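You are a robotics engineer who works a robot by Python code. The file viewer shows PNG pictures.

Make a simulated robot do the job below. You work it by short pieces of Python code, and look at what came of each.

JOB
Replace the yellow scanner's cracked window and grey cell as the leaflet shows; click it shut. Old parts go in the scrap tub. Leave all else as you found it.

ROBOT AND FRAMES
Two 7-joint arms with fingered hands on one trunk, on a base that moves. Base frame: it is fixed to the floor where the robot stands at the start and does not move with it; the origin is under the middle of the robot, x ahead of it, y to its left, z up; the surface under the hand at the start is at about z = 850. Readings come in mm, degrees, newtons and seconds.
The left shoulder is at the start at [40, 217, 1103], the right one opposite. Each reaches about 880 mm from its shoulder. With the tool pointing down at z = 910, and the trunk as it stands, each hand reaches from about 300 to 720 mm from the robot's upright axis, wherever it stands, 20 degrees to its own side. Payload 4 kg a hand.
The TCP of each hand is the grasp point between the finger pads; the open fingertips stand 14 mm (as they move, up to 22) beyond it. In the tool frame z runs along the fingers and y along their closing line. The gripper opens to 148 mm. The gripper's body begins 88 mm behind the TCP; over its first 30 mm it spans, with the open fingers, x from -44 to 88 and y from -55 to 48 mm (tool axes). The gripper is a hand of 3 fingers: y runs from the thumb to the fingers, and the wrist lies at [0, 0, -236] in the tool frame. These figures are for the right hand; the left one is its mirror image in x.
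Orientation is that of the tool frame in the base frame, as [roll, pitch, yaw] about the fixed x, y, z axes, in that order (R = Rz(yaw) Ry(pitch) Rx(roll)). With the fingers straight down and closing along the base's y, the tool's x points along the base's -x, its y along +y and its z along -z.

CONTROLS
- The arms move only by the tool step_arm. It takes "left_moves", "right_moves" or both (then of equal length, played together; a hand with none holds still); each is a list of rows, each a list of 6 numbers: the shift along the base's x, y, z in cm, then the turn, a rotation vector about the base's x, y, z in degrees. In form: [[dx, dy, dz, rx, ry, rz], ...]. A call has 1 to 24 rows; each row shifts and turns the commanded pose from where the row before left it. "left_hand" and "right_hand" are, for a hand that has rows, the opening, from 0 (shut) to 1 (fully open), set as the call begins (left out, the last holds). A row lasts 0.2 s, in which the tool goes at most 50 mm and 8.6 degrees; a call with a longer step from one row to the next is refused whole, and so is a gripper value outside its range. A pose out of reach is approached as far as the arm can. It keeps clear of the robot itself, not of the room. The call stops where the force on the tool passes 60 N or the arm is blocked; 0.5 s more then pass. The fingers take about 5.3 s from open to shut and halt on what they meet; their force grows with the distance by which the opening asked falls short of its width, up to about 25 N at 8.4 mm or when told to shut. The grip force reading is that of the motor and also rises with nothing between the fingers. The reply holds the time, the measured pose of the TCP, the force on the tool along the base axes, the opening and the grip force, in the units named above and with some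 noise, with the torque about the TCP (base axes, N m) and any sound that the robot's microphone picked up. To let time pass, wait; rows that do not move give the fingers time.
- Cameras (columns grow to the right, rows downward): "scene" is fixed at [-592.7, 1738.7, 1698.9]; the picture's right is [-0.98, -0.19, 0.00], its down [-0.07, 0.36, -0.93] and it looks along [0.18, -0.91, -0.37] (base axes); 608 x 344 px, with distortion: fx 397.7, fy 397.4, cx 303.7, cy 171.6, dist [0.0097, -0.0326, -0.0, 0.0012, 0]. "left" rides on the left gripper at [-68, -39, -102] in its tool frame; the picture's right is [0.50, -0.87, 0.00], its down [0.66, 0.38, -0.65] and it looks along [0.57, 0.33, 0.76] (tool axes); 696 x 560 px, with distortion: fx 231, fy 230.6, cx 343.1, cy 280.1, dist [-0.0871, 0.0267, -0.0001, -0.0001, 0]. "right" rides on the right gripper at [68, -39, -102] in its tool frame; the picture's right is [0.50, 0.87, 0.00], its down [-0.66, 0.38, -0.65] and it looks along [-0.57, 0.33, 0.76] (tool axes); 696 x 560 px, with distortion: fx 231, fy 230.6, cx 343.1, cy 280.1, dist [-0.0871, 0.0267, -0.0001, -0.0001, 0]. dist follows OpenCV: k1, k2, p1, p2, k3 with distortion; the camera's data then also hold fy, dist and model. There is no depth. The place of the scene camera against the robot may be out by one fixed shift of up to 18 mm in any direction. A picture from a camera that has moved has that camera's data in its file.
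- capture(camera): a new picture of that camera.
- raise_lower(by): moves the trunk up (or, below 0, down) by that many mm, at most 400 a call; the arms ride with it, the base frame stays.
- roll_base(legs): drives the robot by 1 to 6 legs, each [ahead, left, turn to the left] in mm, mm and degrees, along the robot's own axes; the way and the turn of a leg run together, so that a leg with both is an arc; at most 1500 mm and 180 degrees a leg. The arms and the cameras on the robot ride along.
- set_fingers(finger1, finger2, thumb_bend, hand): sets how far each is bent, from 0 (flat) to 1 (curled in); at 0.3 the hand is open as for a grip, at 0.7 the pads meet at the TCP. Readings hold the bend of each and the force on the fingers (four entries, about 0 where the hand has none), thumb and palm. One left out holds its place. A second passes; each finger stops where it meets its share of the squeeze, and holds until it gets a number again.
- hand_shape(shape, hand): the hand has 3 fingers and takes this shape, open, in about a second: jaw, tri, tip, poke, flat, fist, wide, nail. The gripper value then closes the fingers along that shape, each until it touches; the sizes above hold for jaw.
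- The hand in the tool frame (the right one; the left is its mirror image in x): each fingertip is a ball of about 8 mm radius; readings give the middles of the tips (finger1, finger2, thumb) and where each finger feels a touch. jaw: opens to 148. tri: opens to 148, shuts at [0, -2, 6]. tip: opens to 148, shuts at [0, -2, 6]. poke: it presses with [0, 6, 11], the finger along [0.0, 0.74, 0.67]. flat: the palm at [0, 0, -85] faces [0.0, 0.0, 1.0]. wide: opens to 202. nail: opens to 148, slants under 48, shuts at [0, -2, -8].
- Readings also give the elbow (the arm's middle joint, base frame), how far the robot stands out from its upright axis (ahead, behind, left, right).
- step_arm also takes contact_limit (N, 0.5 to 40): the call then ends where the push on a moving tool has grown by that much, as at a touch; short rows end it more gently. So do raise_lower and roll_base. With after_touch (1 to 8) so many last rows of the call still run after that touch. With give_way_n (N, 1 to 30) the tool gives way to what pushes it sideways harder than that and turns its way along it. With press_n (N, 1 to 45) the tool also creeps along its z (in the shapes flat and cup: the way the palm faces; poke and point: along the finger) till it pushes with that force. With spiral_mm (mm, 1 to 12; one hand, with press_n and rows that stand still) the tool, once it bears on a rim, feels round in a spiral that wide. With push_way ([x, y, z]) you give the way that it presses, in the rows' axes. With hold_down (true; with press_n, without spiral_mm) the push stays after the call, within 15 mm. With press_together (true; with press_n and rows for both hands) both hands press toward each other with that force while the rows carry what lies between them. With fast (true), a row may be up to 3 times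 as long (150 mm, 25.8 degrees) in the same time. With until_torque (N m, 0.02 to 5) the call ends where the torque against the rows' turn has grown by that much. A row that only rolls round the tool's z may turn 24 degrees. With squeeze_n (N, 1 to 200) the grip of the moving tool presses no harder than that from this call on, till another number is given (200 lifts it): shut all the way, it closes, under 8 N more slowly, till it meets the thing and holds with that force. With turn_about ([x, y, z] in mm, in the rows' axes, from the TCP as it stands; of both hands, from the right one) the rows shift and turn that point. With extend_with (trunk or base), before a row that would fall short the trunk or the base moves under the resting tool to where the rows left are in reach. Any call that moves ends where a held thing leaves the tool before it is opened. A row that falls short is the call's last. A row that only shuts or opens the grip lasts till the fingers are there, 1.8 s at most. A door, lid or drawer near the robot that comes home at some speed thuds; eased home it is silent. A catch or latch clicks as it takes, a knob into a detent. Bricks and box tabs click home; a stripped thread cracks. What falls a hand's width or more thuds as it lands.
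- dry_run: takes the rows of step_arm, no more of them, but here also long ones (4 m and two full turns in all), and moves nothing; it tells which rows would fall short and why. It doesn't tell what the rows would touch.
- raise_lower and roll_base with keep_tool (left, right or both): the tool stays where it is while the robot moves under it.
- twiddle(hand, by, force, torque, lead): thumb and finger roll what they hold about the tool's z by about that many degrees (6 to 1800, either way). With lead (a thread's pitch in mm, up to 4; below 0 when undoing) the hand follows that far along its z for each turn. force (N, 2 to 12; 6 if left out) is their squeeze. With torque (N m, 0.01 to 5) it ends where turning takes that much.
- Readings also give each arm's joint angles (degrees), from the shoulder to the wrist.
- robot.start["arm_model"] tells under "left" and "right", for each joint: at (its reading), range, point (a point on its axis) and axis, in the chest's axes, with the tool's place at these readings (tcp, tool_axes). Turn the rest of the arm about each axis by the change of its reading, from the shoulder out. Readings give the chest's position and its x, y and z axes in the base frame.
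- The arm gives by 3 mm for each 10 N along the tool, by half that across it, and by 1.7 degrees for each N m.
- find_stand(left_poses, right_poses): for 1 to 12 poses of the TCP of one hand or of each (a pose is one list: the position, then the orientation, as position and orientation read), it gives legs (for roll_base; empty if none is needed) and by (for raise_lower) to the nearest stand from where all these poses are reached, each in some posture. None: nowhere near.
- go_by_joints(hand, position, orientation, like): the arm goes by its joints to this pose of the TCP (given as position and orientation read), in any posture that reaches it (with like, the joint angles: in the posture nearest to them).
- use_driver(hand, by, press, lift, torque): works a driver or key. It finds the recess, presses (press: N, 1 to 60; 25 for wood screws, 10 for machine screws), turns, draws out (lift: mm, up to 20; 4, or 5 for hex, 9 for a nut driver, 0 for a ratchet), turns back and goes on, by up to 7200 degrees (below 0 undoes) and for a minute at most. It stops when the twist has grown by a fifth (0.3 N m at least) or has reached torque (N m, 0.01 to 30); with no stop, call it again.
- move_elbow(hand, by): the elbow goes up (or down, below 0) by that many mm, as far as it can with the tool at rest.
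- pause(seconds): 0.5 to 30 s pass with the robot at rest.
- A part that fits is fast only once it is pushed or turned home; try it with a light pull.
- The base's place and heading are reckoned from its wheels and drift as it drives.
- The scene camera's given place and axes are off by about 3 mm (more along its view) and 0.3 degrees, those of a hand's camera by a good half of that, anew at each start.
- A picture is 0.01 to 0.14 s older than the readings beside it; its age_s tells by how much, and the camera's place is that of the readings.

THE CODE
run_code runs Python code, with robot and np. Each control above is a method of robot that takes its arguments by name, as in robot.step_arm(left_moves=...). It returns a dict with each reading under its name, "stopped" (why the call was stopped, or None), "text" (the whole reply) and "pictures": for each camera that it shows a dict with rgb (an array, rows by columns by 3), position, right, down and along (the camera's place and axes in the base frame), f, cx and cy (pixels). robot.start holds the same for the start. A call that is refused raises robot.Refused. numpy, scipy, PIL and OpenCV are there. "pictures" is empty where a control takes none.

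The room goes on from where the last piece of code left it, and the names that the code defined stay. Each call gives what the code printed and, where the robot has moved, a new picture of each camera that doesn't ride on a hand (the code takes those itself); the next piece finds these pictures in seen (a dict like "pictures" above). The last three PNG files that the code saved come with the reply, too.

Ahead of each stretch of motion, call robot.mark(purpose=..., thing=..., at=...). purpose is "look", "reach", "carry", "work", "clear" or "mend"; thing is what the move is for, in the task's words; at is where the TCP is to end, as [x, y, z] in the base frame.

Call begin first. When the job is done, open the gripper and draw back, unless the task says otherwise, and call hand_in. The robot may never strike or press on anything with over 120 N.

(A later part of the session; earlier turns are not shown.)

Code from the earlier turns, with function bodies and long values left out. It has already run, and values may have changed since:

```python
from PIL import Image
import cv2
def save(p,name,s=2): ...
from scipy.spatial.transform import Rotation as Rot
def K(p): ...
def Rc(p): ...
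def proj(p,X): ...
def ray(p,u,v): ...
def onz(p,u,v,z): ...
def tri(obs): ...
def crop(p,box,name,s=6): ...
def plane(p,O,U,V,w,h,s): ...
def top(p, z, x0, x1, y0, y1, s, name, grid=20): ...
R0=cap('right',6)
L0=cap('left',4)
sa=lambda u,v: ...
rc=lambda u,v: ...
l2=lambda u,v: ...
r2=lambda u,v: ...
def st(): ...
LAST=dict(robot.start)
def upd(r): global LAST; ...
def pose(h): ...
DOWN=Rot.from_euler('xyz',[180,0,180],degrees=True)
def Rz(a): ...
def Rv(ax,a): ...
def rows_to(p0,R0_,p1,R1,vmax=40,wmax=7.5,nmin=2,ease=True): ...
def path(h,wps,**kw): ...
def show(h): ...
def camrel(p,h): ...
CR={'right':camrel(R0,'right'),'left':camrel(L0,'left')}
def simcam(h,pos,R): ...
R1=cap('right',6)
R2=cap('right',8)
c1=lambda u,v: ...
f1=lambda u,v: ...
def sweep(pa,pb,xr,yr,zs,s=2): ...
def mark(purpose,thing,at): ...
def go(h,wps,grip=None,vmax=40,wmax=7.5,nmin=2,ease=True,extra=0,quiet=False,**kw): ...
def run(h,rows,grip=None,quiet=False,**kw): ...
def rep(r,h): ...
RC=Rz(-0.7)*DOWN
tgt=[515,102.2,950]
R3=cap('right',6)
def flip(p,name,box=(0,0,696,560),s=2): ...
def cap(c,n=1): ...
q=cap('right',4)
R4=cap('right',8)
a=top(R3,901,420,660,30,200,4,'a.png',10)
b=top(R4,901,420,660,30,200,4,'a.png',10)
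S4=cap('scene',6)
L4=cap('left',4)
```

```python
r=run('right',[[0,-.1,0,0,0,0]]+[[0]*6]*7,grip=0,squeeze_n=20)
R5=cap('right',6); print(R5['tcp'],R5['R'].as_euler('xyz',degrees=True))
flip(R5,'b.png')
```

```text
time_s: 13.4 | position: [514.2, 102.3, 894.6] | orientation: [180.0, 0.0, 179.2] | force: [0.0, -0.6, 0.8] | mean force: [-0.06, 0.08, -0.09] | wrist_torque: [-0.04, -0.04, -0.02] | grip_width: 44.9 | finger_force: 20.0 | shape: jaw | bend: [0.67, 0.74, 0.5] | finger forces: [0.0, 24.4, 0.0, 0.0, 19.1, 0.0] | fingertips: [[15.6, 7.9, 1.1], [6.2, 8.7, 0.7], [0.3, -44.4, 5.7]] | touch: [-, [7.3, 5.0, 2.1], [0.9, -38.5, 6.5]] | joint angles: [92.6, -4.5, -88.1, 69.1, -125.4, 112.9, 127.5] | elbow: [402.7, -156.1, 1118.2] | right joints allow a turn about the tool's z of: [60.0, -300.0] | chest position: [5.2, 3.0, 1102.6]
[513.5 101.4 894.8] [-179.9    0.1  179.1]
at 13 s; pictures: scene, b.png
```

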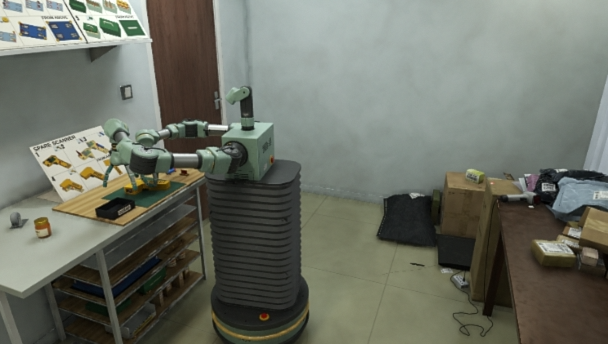

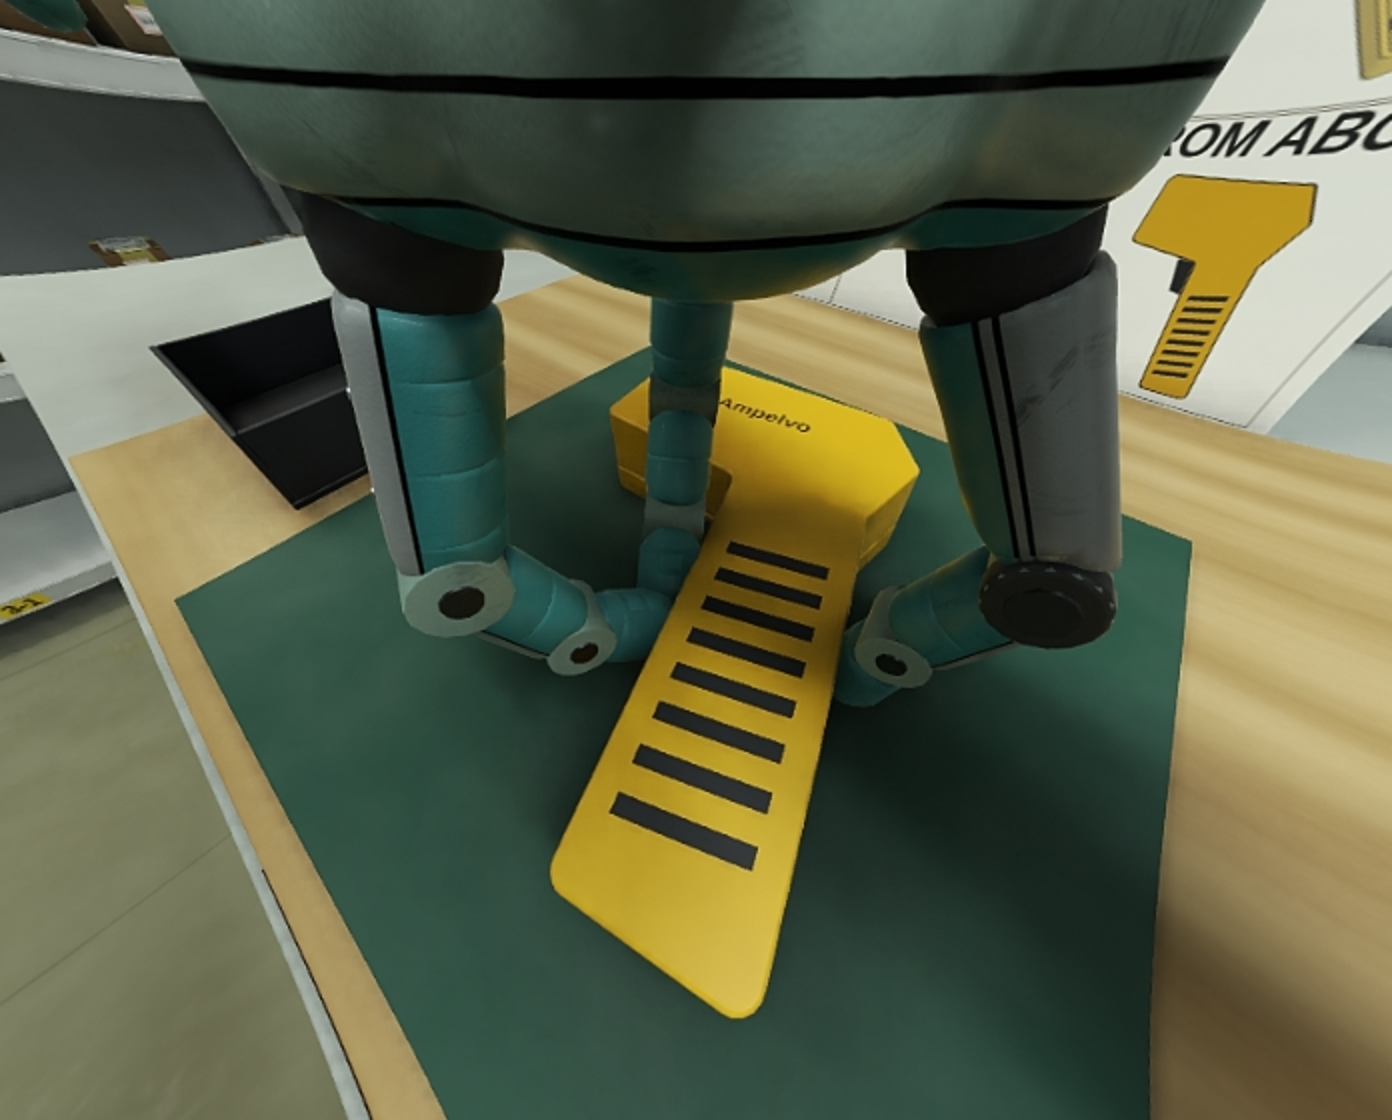

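```python
a=top(R4,898,400,660,20,200,4,'a.png',10); b=top(R5,898,400,660,20,200,4,'a.png',10)
Image.fromarray(np.hstack([a,b])).save('a.png')
S5=cap('scene',6); L5=cap('left',4)
def side(ps,box,name,s=6,vert=False):
    ims=[np.array(Image.fromarray(p['rgb']).crop(box).resize(((box[2]-box[0])*s,(box[3]-box[1])*s),Image.BICUBIC)) for p in ps]
    Image.fromarray((np.vstack if vert else np.hstack)(ims)).save(name)
side([S4,S5],(110,165,190,205),'b.png',10,True)
side([L4,L5],(570,0,696,110),'c.png',6)
```

```text
at 13 s; pictures: a.png, b.png, c.png
```

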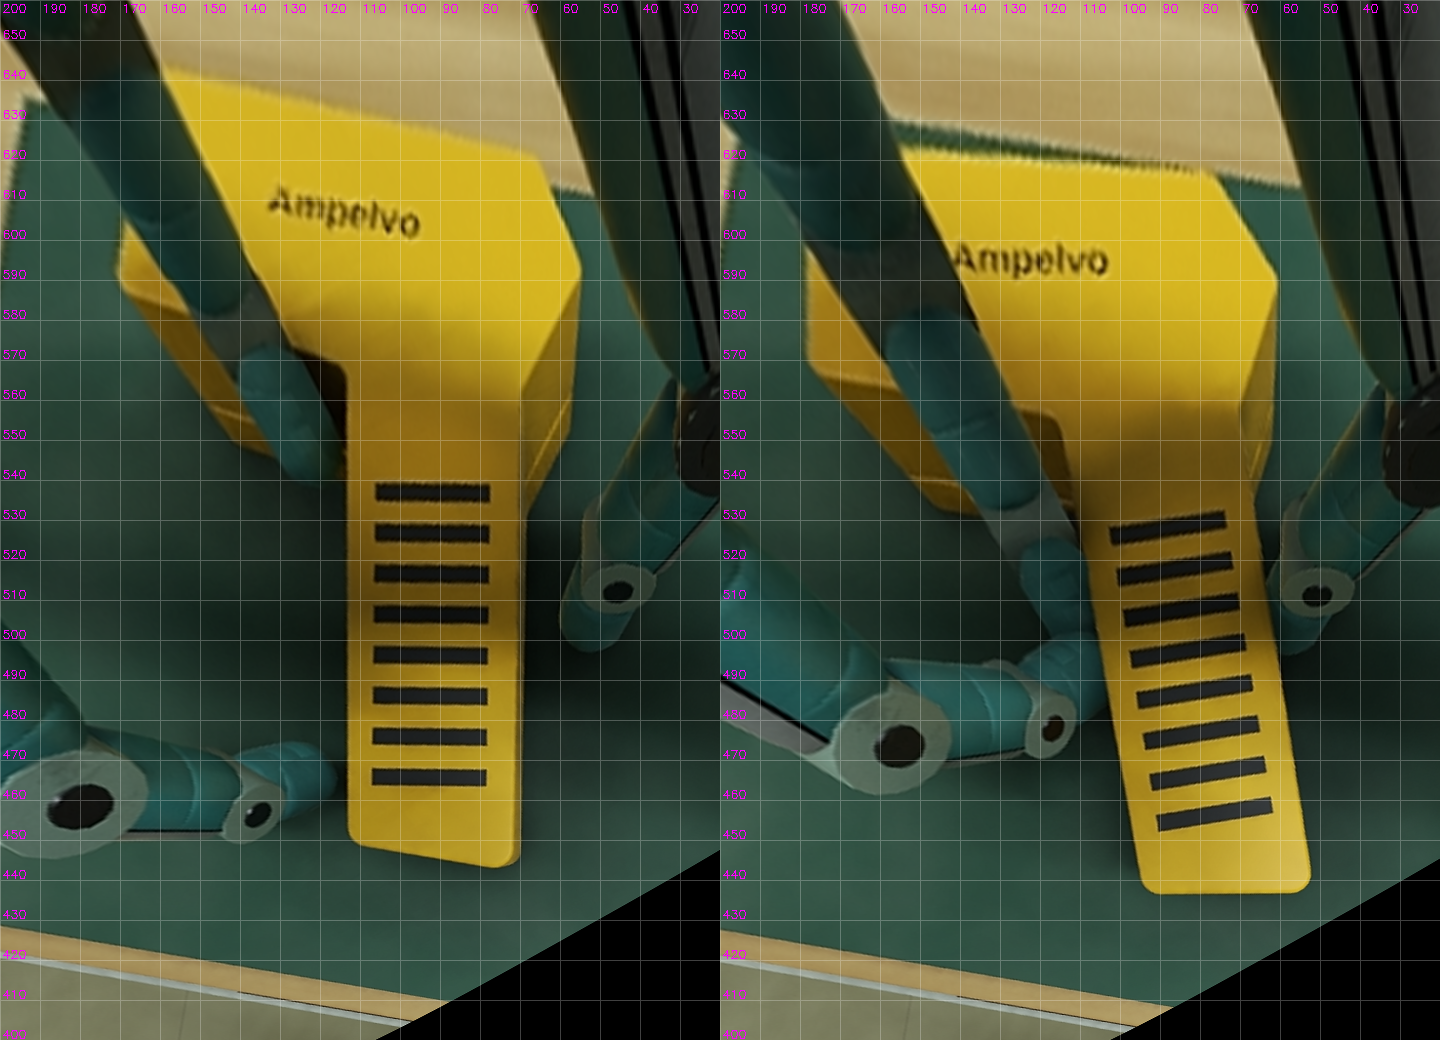

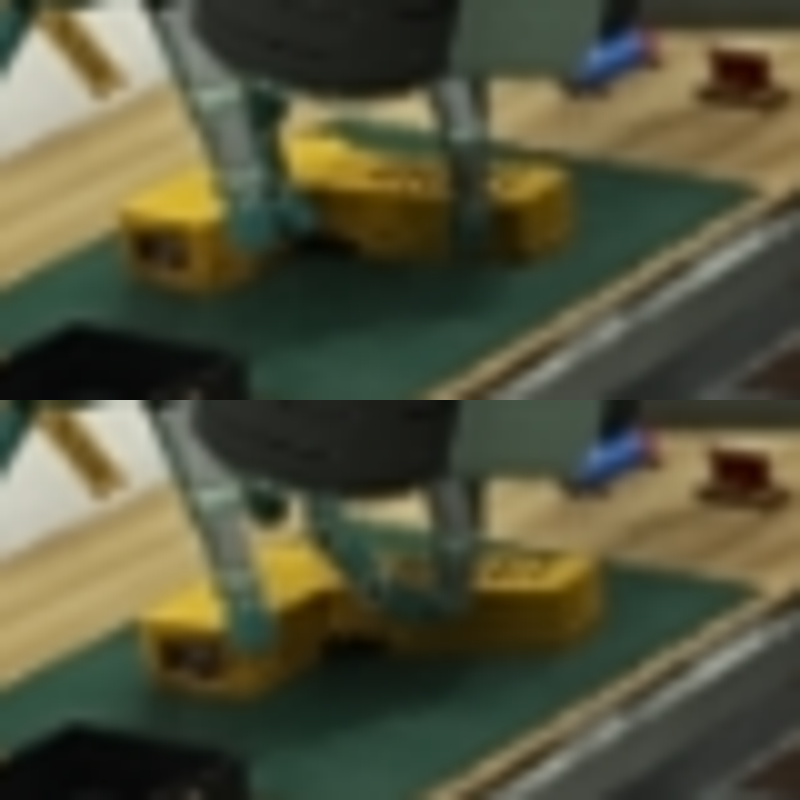

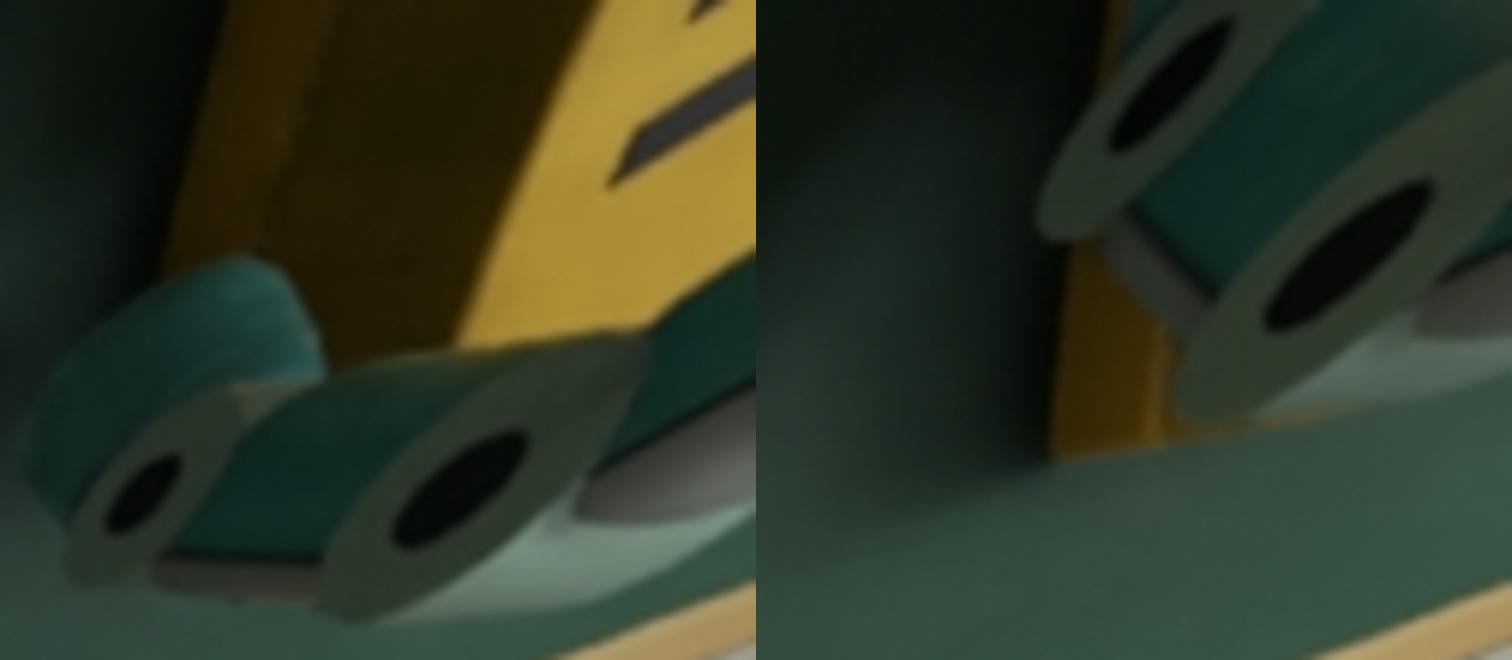

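```python
mark('carry',"scanner's cover",[559,-20,884])
r=run('right',[[0,0,.2,0,0,0]]*3+[[0,0,.3,0,0,0]]*3,contact_limit=6)
R6=cap('right',6); S6=cap('scene',6); L6=cap('left',4); print(R6['tcp'])
flip(R6,'a.png')
side([S5,S6],(110,165,190,205),'b.png',10,True)
side([L5,L6],(570,0,696,110),'c.png',6)
```

```text
time_s: 15.1 | position: [511.3, 102.3, 910.2] | orientation: [180.0, -0.1, 179.2] | force: [0.1, -0.6, -0.9] | wrist_torque: [-0.01, 0.02, -0.01] | grip_width: 44.9 | finger_force: 20.1 | shape: jaw | bend: [0.67, 0.74, 0.5] | finger forces: [0.0, 24.2, 0.1, 0.1, 19.2, 0.0] | fingertips: [[15.6, 7.9, 1.1], [6.2, 8.7, 0.7], [0.3, -44.4, 5.7]] | touch: [-, [7.1, 5.1, 1.8], [1.9, -38.9, 6.2]] | joint angles: [94.2, -4.5, -87.7, 69.1, -124.6, 114.0, 126.9] | elbow: [400.1, -156.6, 1130.4] | right joints allow a turn about the tool's z of: [60.0, -300.0] | chest position: [5.3, 3.0, 1102.6]
[513.1 101.4 909.8]
at 15 s; pictures: scene, a.png, b.png, c.png
```

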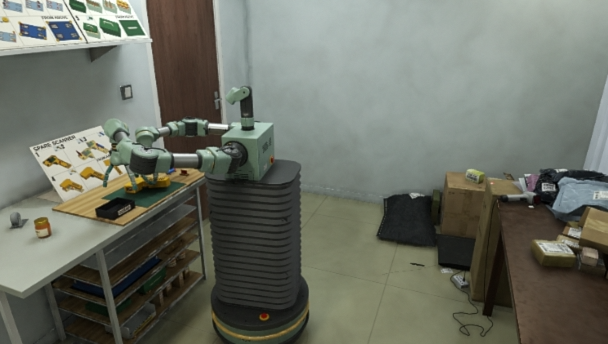

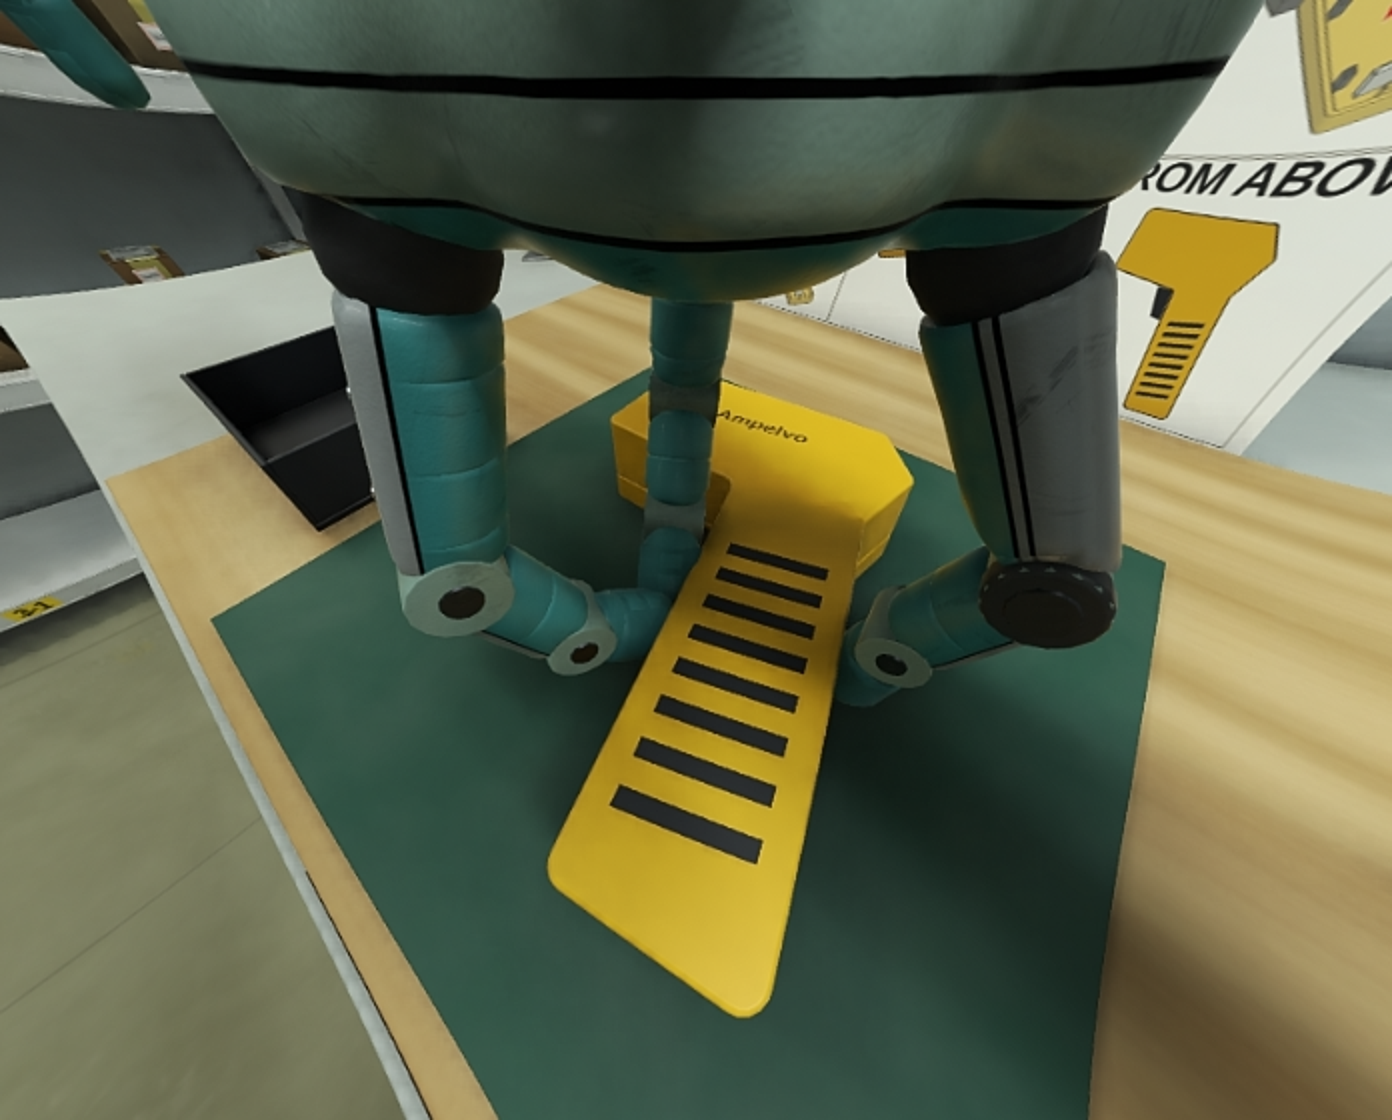

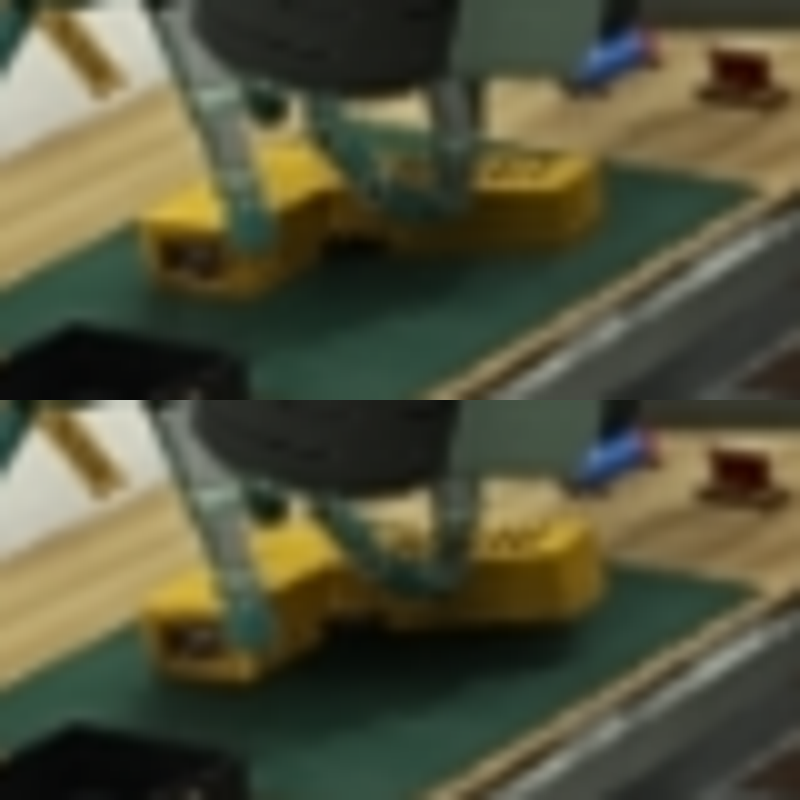

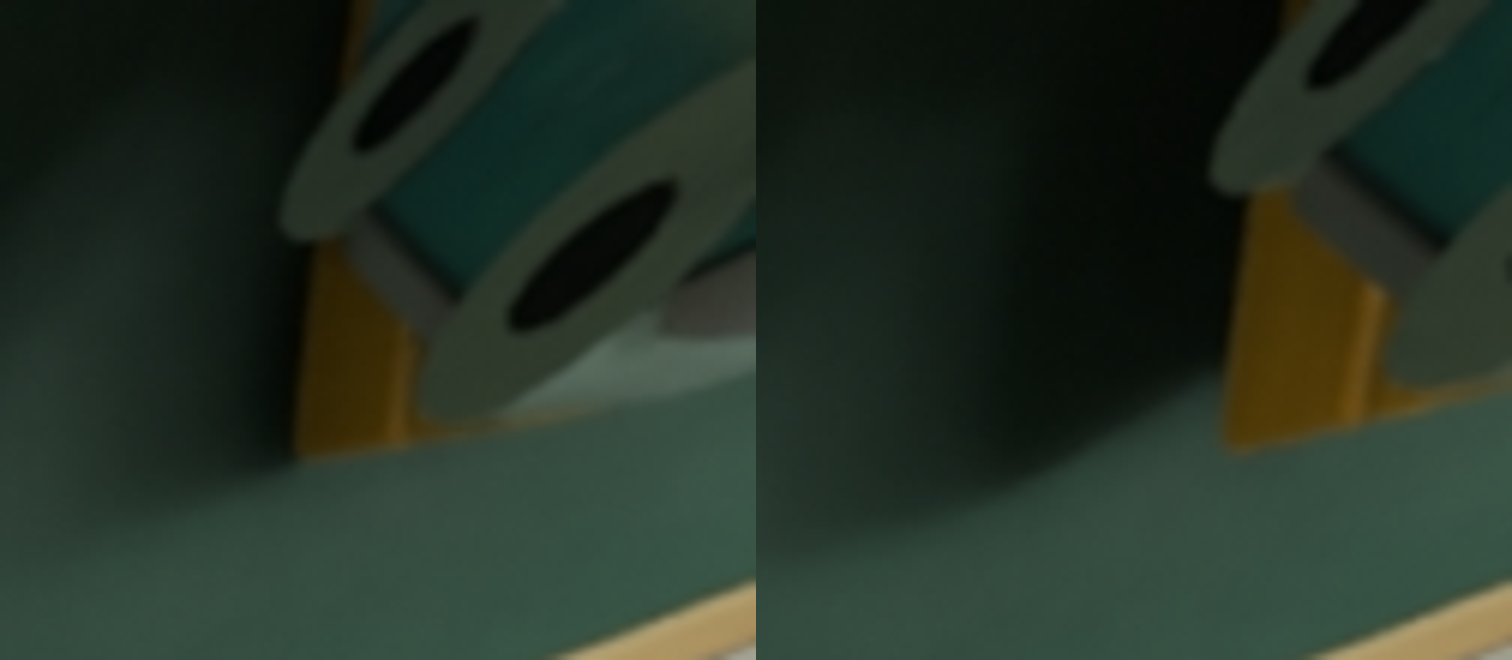

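```python
from scipy.optimize import least_squares
from scipy.ndimage import map_coordinates, gaussian_filter
def edge_meas(p,segs,step=2.0,rng=3.0,trim=1.0,minc=12):
    # segs: (n,2,3) world. returns seg idx, t, measured px, normal px
    img=[gaussian_filter(p['rgb'][...,c].astype(float),.5) for c in range(3)]
    out=[]
    for i,(a,b) in enumerate(segs):
        L=np.linalg.norm(b-a); n=max(2,int((L-2*trim)/step)+1)
        ts=np.linspace(trim/L,1-trim/L,n); X=a+ts[:,None]*(b-a)
        uv=proj(p,X); tg=proj(p,X+(b-a)/L*.2)-uv; tg/=np.linalg.norm(tg,axis=1)[:,None]+1e-12; nr=np.stack([-tg[:,1],tg[:,0]],1)
        s=np.arange(-rng-.5,rng+.51,.1); Q=uv[:,None]+s[None,:,None]*nr[:,None]
        V=np.stack([map_coordinates(im,[Q[...,1],Q[...,0]],order=1,mode='nearest') for im in img],-1)
        G=np.linalg.norm(V[:,10:]-V[:,:-10],axis=2); G=gaussian_filter(G,(0,3),mode='nearest'); ss=s[5:-5]
        for j in range(n):
            k=G[j].argmax()
            if 0<k<len(ss)-1 and G[j,k]>minc and 3<uv[j,0]<692 and 3<uv[j,1]<556: out.append((i,ts[j],*(uv[j]+ss[k]*nr[j]),*nr[j]))
    return np.array(out)
def edge_res(p,segs,m):
    i=m[:,0].astype(int); X=segs[i,0]+m[:,1:2]*(segs[i,1]-segs[i,0])
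    return ((proj(p,X)-m[:,2:4])*m[:,4:6]).sum(1)
def fit(fn,x0,rngs=(4,2.5,1.5),prior=None,**kw):
    # fn(x)-> list of (pic,segs)
    x=np.array(x0,float)
    for rg in rngs:
        ms=[edge_meas(p,s,rng=rg,**kw) for p,s in fn(x)]
        def f(x):
            e=[edge_res(p,s,m) for (p,s),m in zip(fn(x),ms) if len(m)]
            if prior is not None: e.append(prior(x))
            return np.concatenate(e)
        sol=least_squares(f,x,loss='cauchy',f_scale=.35); x=sol.x
    return x,float(np.median(np.abs(sol.fun))),len(sol.fun)
def overlay(p,segs,name,box=None,s=5,col=(255,0,255),rot=True):
    uv=np.array([proj(p,np.linspace(a,b,8)) for a,b in segs])
    if box is None:
        lo=np.maximum(uv.reshape(-1,2).min(0)-20,0).astype(int); hi=np.minimum(uv.reshape(-1,2).max(0)+20,[p['rgb'].shape[1],p['rgb'].shape[0]]).astype(int); box=(*lo,*hi)
    im=Image.fromarray(p['rgb']).crop(box); im=np.array(im.resize((im.width*s,im.height*s),Image.BICUBIC))
    for l in uv: cv2.polylines(im,[(((l-box[:2]+.5)*s-.5)*16).astype(np.int32)],False,col,1,cv2.LINE_AA,4)
    if rot: im=im[::-1,::-1]
    if name: Image.fromarray(im).save(name)
    return im
# cover frame: origin at the middle of the stripes, on the top face; x along the handle to the head
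STR=[]
for k in range(8):
    x=-35+10*k
    c=np.array([[x-2,-14,0],[x+2,-14,0],[x+2,14,0],[x-2,14,0]],float)
    STR+=[(c[j],c[(j+1)%4]) for j in range(4)]
STR=np.array(STR)
def T6(x,S): return Rot.from_euler('xyz',x[3:6],degrees=True).apply(np.reshape(S,(-1,3))).reshape(np.shape(S))+x[:3]
for nm,p,x0 in [('R1',R1,[501,93.3,900,0,0,-.7]),('R3',R3,[499.5,91.5,901,0,0,-.7]),('R4',R4,[500.3,92,899.7,0,0,-.7]),('R5',R5,[491,81.5,901.5,0,1,9.5])]:
    print(nm,fit(lambda x:[(p,T6(x,STR))],x0,rngs=(2.5,2,1.5),step=1,trim=.8))
Cu=lambda u,v:[695-((u+.5)/2-.5),559-((v+.5)/2-.5)]
pts=np.array([[-37,14,0],[-37,-14,0],[37,14,0],[37,-14,0]],float); uv=np.array([Cu(609,804),Cu(758,864),Cu(733,543),Cu(828,570)])
x6=least_squares(lambda x:(proj(R6,T6(x,pts))-uv).ravel(),[491,81.5,918,0,4,9.5]).x
print(x6,fit(lambda x:[(R6,T6(x,STR))],x6,rngs=(2.5,2,1.5),step=1,trim=.8))
ims=[np.array(Image.fromarray(p['rgb']).crop((215,250,405,390)).rotate(180).resize((1140,840),Image.BICUBIC)) for p in (R5,R6)]
Image.fromarray(np.vstack(ims)).save('a.png')
```

```text
R1 (array([501. ,  92.8, 900.9,   0.6,   0.3,  -0.5]), 0.0988610915393689, 480)
R3 (array([499.5,  91.4, 901.4,  -0.1,   0. ,  -0.7]), 0.10041821553352064, 480)
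R4 (array([500.3,  91.9, 899.9,   0.1,   0.2,  -0.6]), 0.205091377871063, 480)
R5 (array([490.7,  81.6, 901.3,   0.8,  -0.1,   9.2]), 0.20652543391004294, 480)
[491.   81.4 917.9   1.3   4.3   9.4] (array([491. ,  81.6, 917.3,   1.2,   3.4,   9.5]), 0.2946285637650358, 480)
at 15 s; pictures: a.png
```

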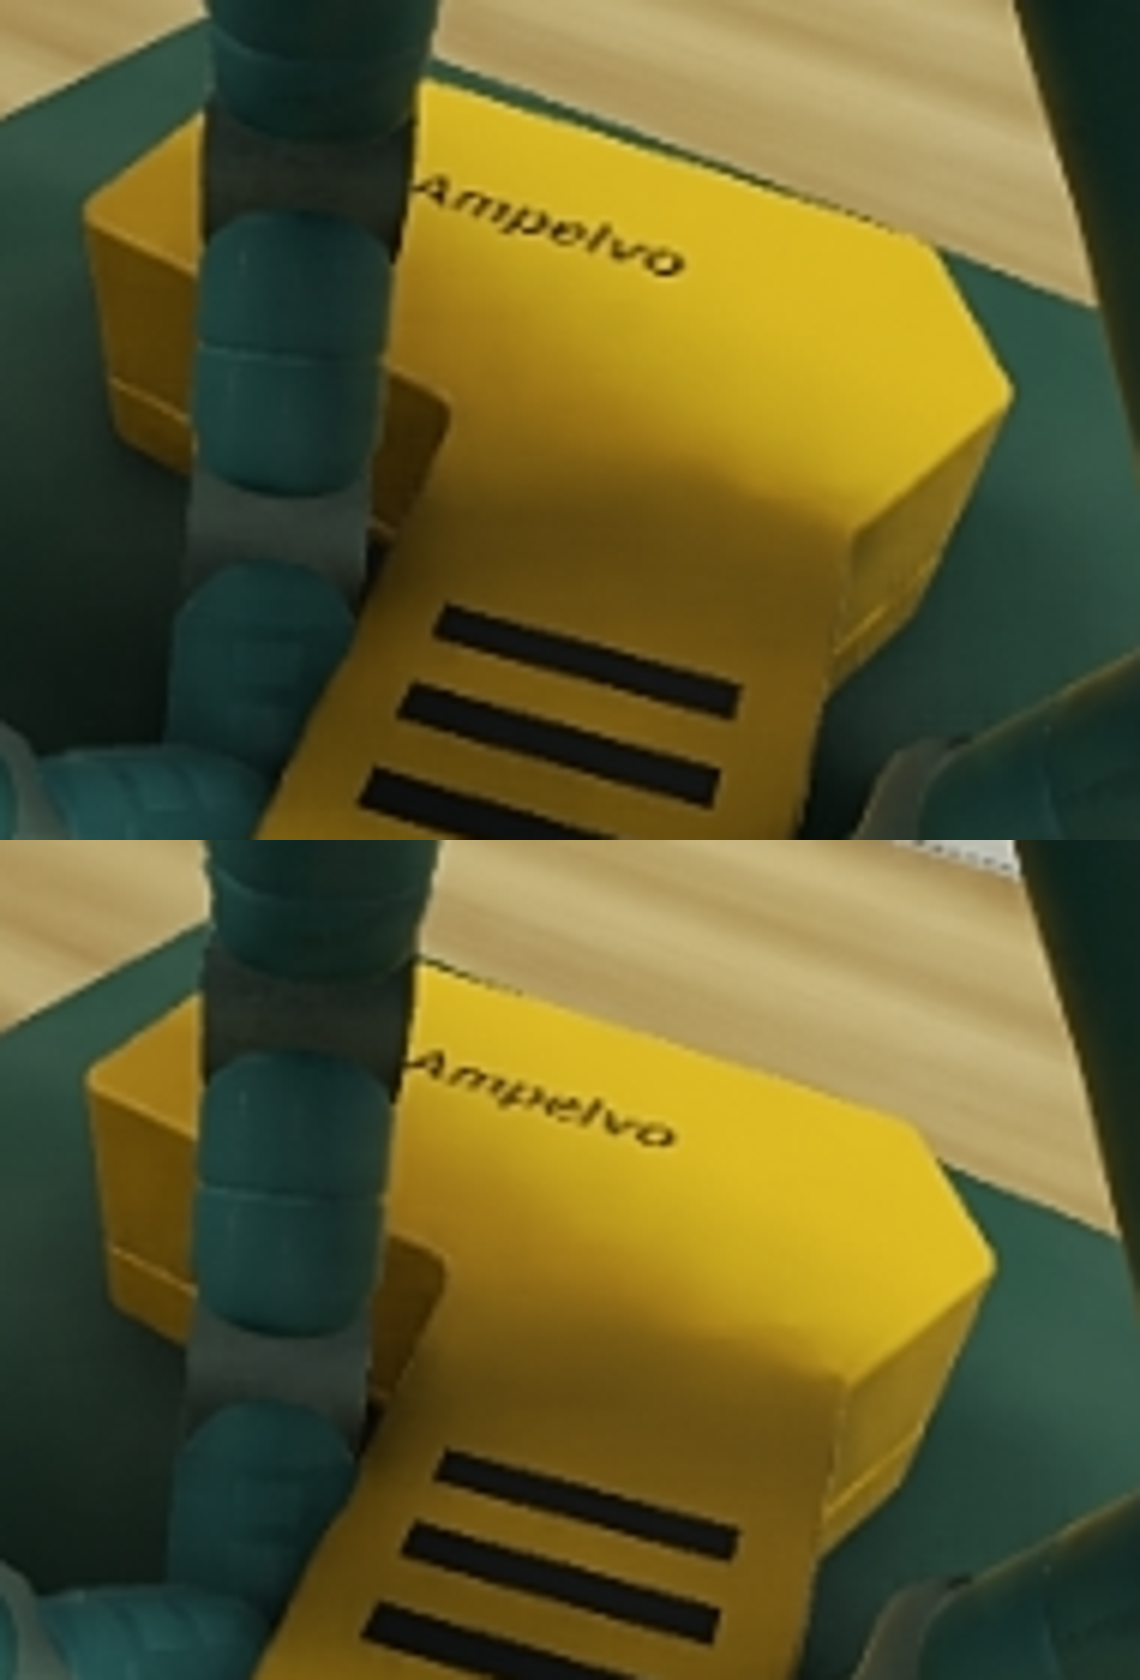

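```python
XC={'4':np.array([500.3,91.9,899.9,.1,.2,-.6]),'5':np.array([490.7,81.6,901.3,.8,-.1,9.2]),'6':np.array([491,81.6,917.3,1.2,3.4,9.5])}
def wall(p,x,a,b,z0=5,z1=-50,s=8,gain=1):
    a=np.array([*a,z0],float);b=np.array([*b,z0],float);A=T6(x,a);B=T6(x,b);L=np.linalg.norm(b-a)
    V=T6(x,a+[0,0,-1])-A
    return np.clip(plane(p,A,(B-A)/L,V,L,z0-z1,s).astype(float)*gain,0,255).astype(np.uint8)
ims=[wall(p,XC[k],(-10,21),(-65,21),gain=2) for p,k in((L0,'4'),(L5,'5'),(L6,'6'))]
ims2=[wall(p,XC[k],(49,-15.5),(99,-38.4),gain=1.3)[:,:436] for p,k in((R4,'4'),(R5,'5'),(R6,'6'))]
Image.fromarray(np.vstack([np.hstack([i[:,:436] for i in ims]),np.hstack(ims2)])).save('a.png')
```

```text
at 15 s; pictures: a.png
```

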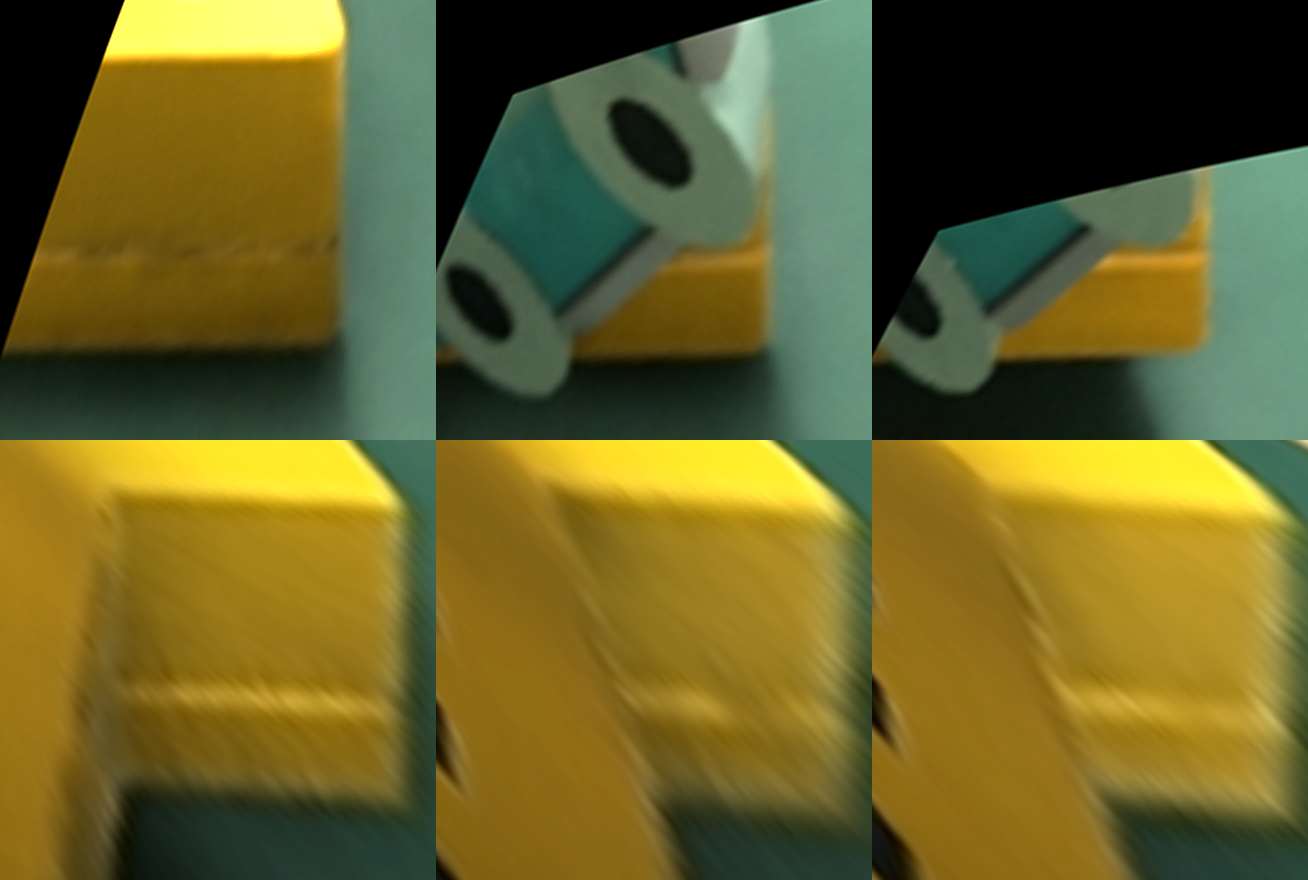

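```python
mark('mend',"scanner's cover",[513.5,101.5,894])
r=run('right',[[0,0,-.3,0,0,0]]*3+[[0,0,-.22,0,0,0]]*3,contact_limit=8)
r=run('right',[[0]*6],grip=0.6)
R7=cap('right',6); L7=cap('left',4); print(R7['tcp'])
x7=fit(lambda x:[(R7,T6(x,STR))],[490.7,81.6,900,0,0,9.3],rngs=(4,2.5,2,1.5),step=1,trim=.8); print(x7)
overlay(R7,T6(x7[0],STR),'a.png',(150,30,560,410),3)
```

```text
time_s: 16.7 | position: [512.2, 101.9, 897.1] | orientation: [180.0, -0.1, 179.3] | force: [-0.3, -0.7, -1.0] | wrist_torque: [-0.01, -0.03, -0.02] | grip_width: 44.9 | finger_force: 20.1 | shape: jaw | bend: [0.67, 0.74, 0.5] | finger forces: [0.0, 24.6, 0.0, 0.0, 19.3, 0.0] | fingertips: [[15.6, 7.9, 1.1], [6.2, 8.7, 0.7], [0.3, -44.4, 5.7]] | touch: [-, [6.7, 4.4, 1.1], [1.2, -39.7, 6.4]] | joint angles: [92.7, -4.3, -88.1, 69.6, -125.3, 112.9, 127.8] | elbow: [401.7, -157.8, 1119.2] | right joints allow a turn about the tool's z of: [60.0, -300.0] | chest position: [5.2, 3.0, 1102.6]
time_s: 18.5 | position: [511.4, 100.6, 895.2] | orientation: [180.0, 0.0, 179.3] | force: [-0.5, -0.3, -0.1] | mean force: [-0.3, 0.18, -0.2] | wrist_torque: [0.03, 0.0, 0.07] | grip_width: 88.9 | finger_force: 0.0 | shape: jaw | bend: [0.46, 0.46, 0.46] | finger forces: [0.1, 0.4, 0.0, 0.1, 0.0, 0.0] | fingertips: [[44.8, 25.6, 5.7], [-44.9, 26.4, 6.1], [0.2, -53.1, 6.1]] | touch: [-, [-59.6, 29.4, -6.3], -] | joint angles: [92.6, -4.3, -88.1, 69.7, -125.3, 112.8, 127.8] | elbow: [404.4, -159.8, 1122.0] | right joints allow a turn about the tool's z of: [60.0, -300.0] | chest position: [5.0, 3.0, 1102.6]
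[513.5 101.6 895.4]
(array([490.2,  78. , 901.3,  -0.8,  -0. ,   3.6]), 0.09852897734623556, 167)
at 19 s; pictures: scene, a.png
```

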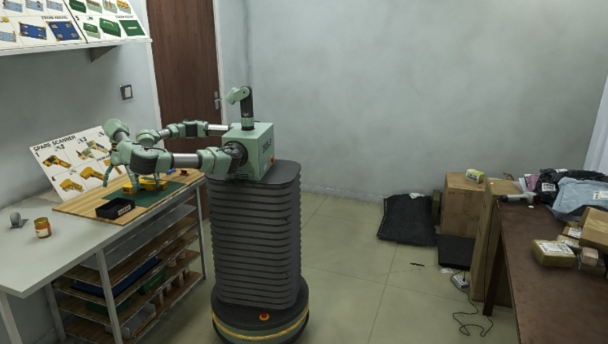

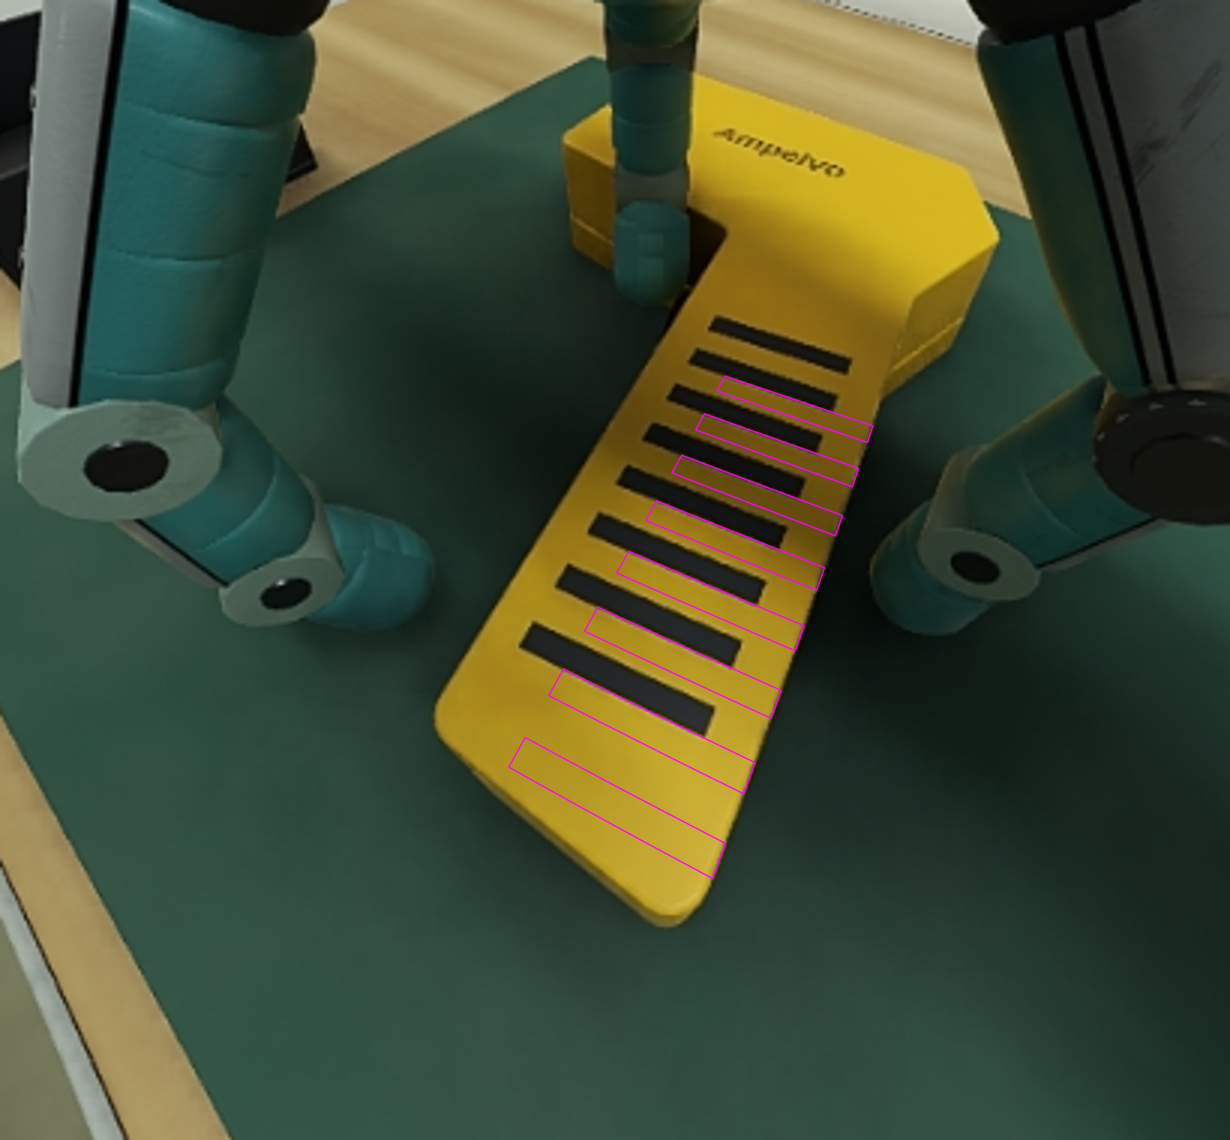

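```python
def ov_px(box,s): return lambda u,v:[box[2]-1-((u+.5)/s-.5),box[3]-1-((v+.5)/s-.5)]
C=ov_px((150,30,560,410),3)
def cover_from(p,uv,x0):
    x=least_squares(lambda x:(proj(p,T6(x,pts))-np.array(uv)).ravel(),x0).x
    return fit(lambda x:[(p,T6(x,STR))],x,rngs=(2.5,2,1.5),step=1,trim=.8)
x7=cover_from(R7,[C(518,646),C(705,738),C(716,316),C(853,358)],[504,86,900,0,0,3.6]); print(x7); x7=x7[0]
# outline in the cover frame
OUT=np.array([[-51,21],[66.5,21],[85.5,79],[143,70],[119.5,-25],[91,-36],[61,-21],[-58.5,-21]],float)
def loop(O,z=0,idx=None,cut=4):
    S=[]
    for i in (range(len(O)) if idx is None else idx):
        a=np.array([*O[i],z]);b=np.array([*O[(i+1)%len(O)],z]);d=(b-a)/np.linalg.norm(b-a);S.append((a+cut*d,b-cut*d))
    return np.array(S)
views=[(R1,[501,92.8,900.9,.3,.2,-.5]),(R3,[499.5,91.4,901.4,0,0,-.7]),(R4,[500.3,91.9,899.9,0,0,-.6]),(R7,list(x7))]
def fn(x):
    O=x[:16].reshape(8,2); S=np.concatenate([STR,loop(O)])
    return [(p,T6(x[16+6*i:22+6*i],S)) for i,(p,_) in enumerate(views)]
x0=np.concatenate([OUT.ravel()]+[v for _,v in views])
pr=lambda x:np.concatenate([x[19+6*i:21+6*i]*1.0 for i in range(4)])
x,e,n=fit(fn,x0,rngs=(2.5,2,1.5),step=1.5,trim=.8,prior=pr)
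np.set_printoptions(precision=2)
print(e,n,x[:16].reshape(8,2),x[16:].reshape(-1,6)); OUT=x[:16].reshape(8,2); x7=x[-6:]
overlay(R7,fn(x)[3][1],'a.png',(150,30,560,410),3)
# trigger from the leaflet's top view
Cl=lambda u,v:[639-((u+.5)/3-.5),299-((v+.5)/3-.5)]
und=lambda q:cv2.undistortPointsIter(np.array(q,float)[:,None],K(R2),np.array(R2['dist']),None,None,(3,100,1e-9))[:,0]
H,_=cv2.findHomography(und([Cl(1064,794),Cl(1070,648),Cl(1283,709),Cl(1333,801)]),OUT[[2,3,4,5]])
print(cv2.perspectiveTransform(und([Cl(1172,855),Cl(1180,898),Cl(1203,866)])[None],H))
```

```text
(array([503.6,  86.2, 901.7,  -0. ,   0.1,   4. ]), 0.29374302768834604, 480)
0.10174798619881503 2417 [[-51.28  19.79]
 [ 65.95  21.43]
 [ 84.22  78.92]
 [139.53  69.41]
 [119.01 -24.58]
 [ 90.8  -36.54]
 [ 60.69 -21.57]
 [-57.7  -20.79]] [[501.    92.59 900.88   0.56   0.02  -0.59]
 [499.44  91.44 901.46   0.16   0.08  -0.6 ]
 [500.34  91.92 899.78   0.16   0.2   -0.59]
 [503.59  86.16 901.72   0.13   0.18   4.1 ]]
[[[68.52 33.52]
  [56.41 32.96]
  [66.58 21.18]]]
at 19 s; pictures: a.png
```

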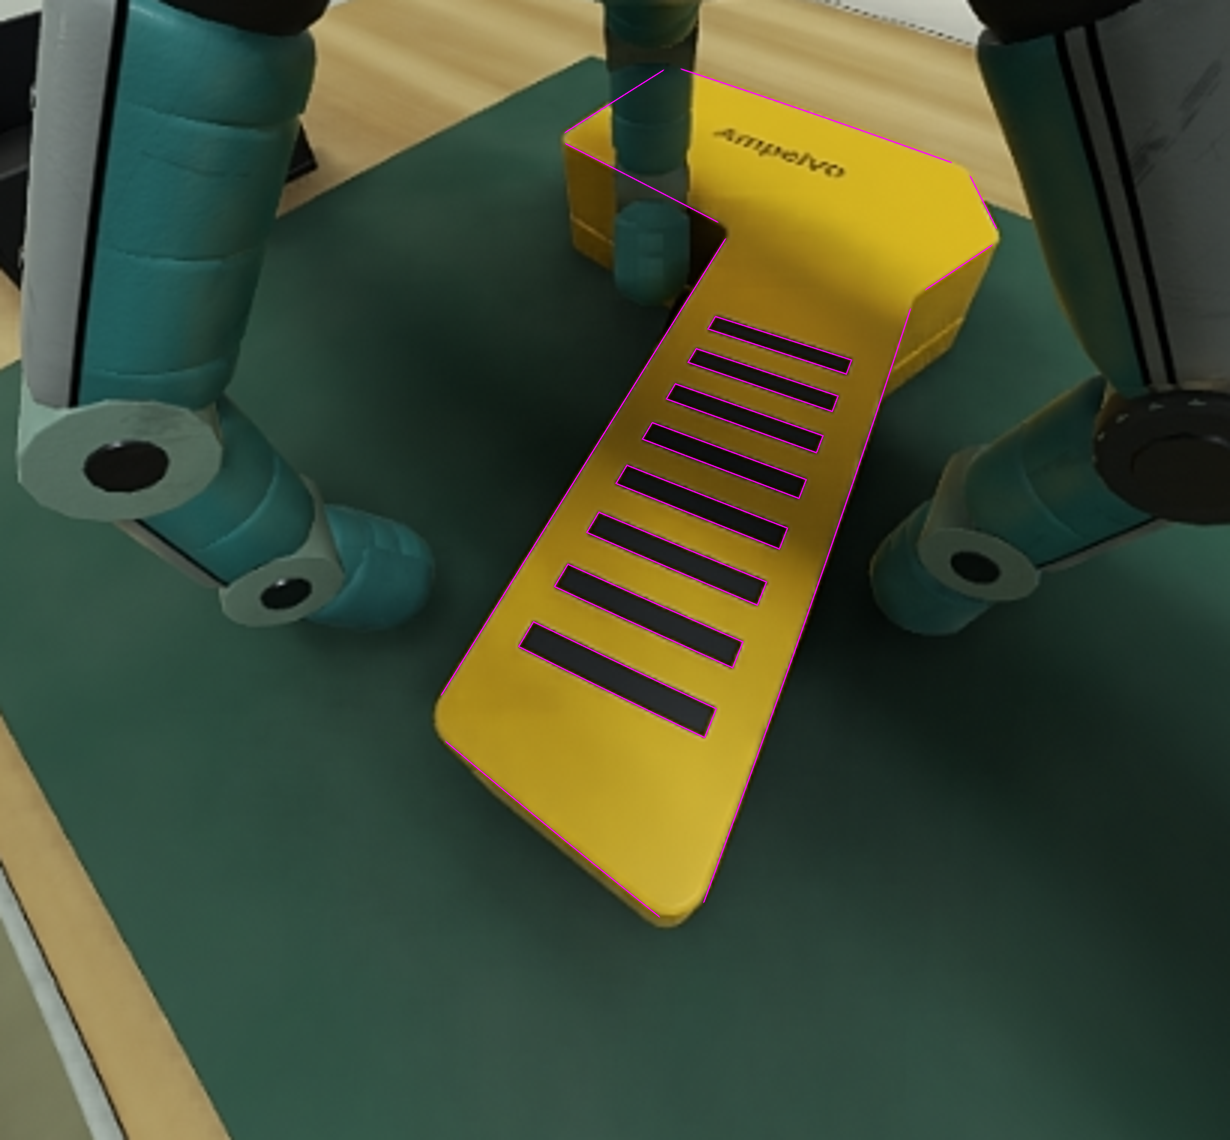

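```python
XC['7']=x7
ims=[wall(p,XC[k],(-10,21),(-65,21),gain=2) for p,k in((L0,'4'),(L6,'6'),(L7,'7'))]
ims2=[wall(p,XC[k],(49,-15.5),(99,-40.4),gain=1.3)[:,:436] for p,k in((R4,'4'),(R6,'6'),(R7,'7'))]
Image.fromarray(np.vstack([np.hstack([i[:,:436] for i in ims]),np.hstack(ims2)])).save('a.png')
def sync(h,p=None):
    p=p or cap(h,1); LAST[h+'_position']=list(p['tcp']); LAST[h+'_orientation']=list(p['R'].as_euler('xyz',degrees=True))
sync('right',R7); sync('left',L7); print(pose('left')[0])
XS=np.array([503.6,86.2,900.5,0,0,4.1])
gR=T6(XS,[8,-8.5,-6]); RG=Rz(64.1)*DOWN
tipL=T6(XS,[50,31,-16])
RL=Rz(4.1)*Rv([1,0,0],-8)*DOWN
gL=tipL-RL.apply([0,-82,6]); print(gR,gL)
p0,_=pose('right')
rr=path('right',[(p0+[-2,0,28],None),(gR+[0,0,28],RG),(gR,RG)],ease=False,wmax=8.5)
rl=path('left',[(gL+[0,0,40],RL),(gL,RL)],ease=False)
n=max(len(rr),len(rl)); rr+=[[0]*6]*(n-len(rr)); rl=[[0]*6]*(n-len(rl))+rl
print(robot.dry_run(right_moves=rr,left_moves=rl)['text'])
```

```text
[ 475.99  340.59 1010.64]
[512.19  78.29 894.5 ] [545.39 202.52 879.03]
every row is in reach
left fingertips at the last pose, as now bent (base frame): [[613.0, 246.0, 869.0], [472.0, 236.0, 868.0], [551.0, 119.0, 885.0]]
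right fingertips at the last pose, as now bent (base frame): [[468.0, 49.0, 888.0], [507.0, 131.0, 888.0], [559.0, 56.0, 888.0]]
at 19 s; pictures: scene, a.png
```

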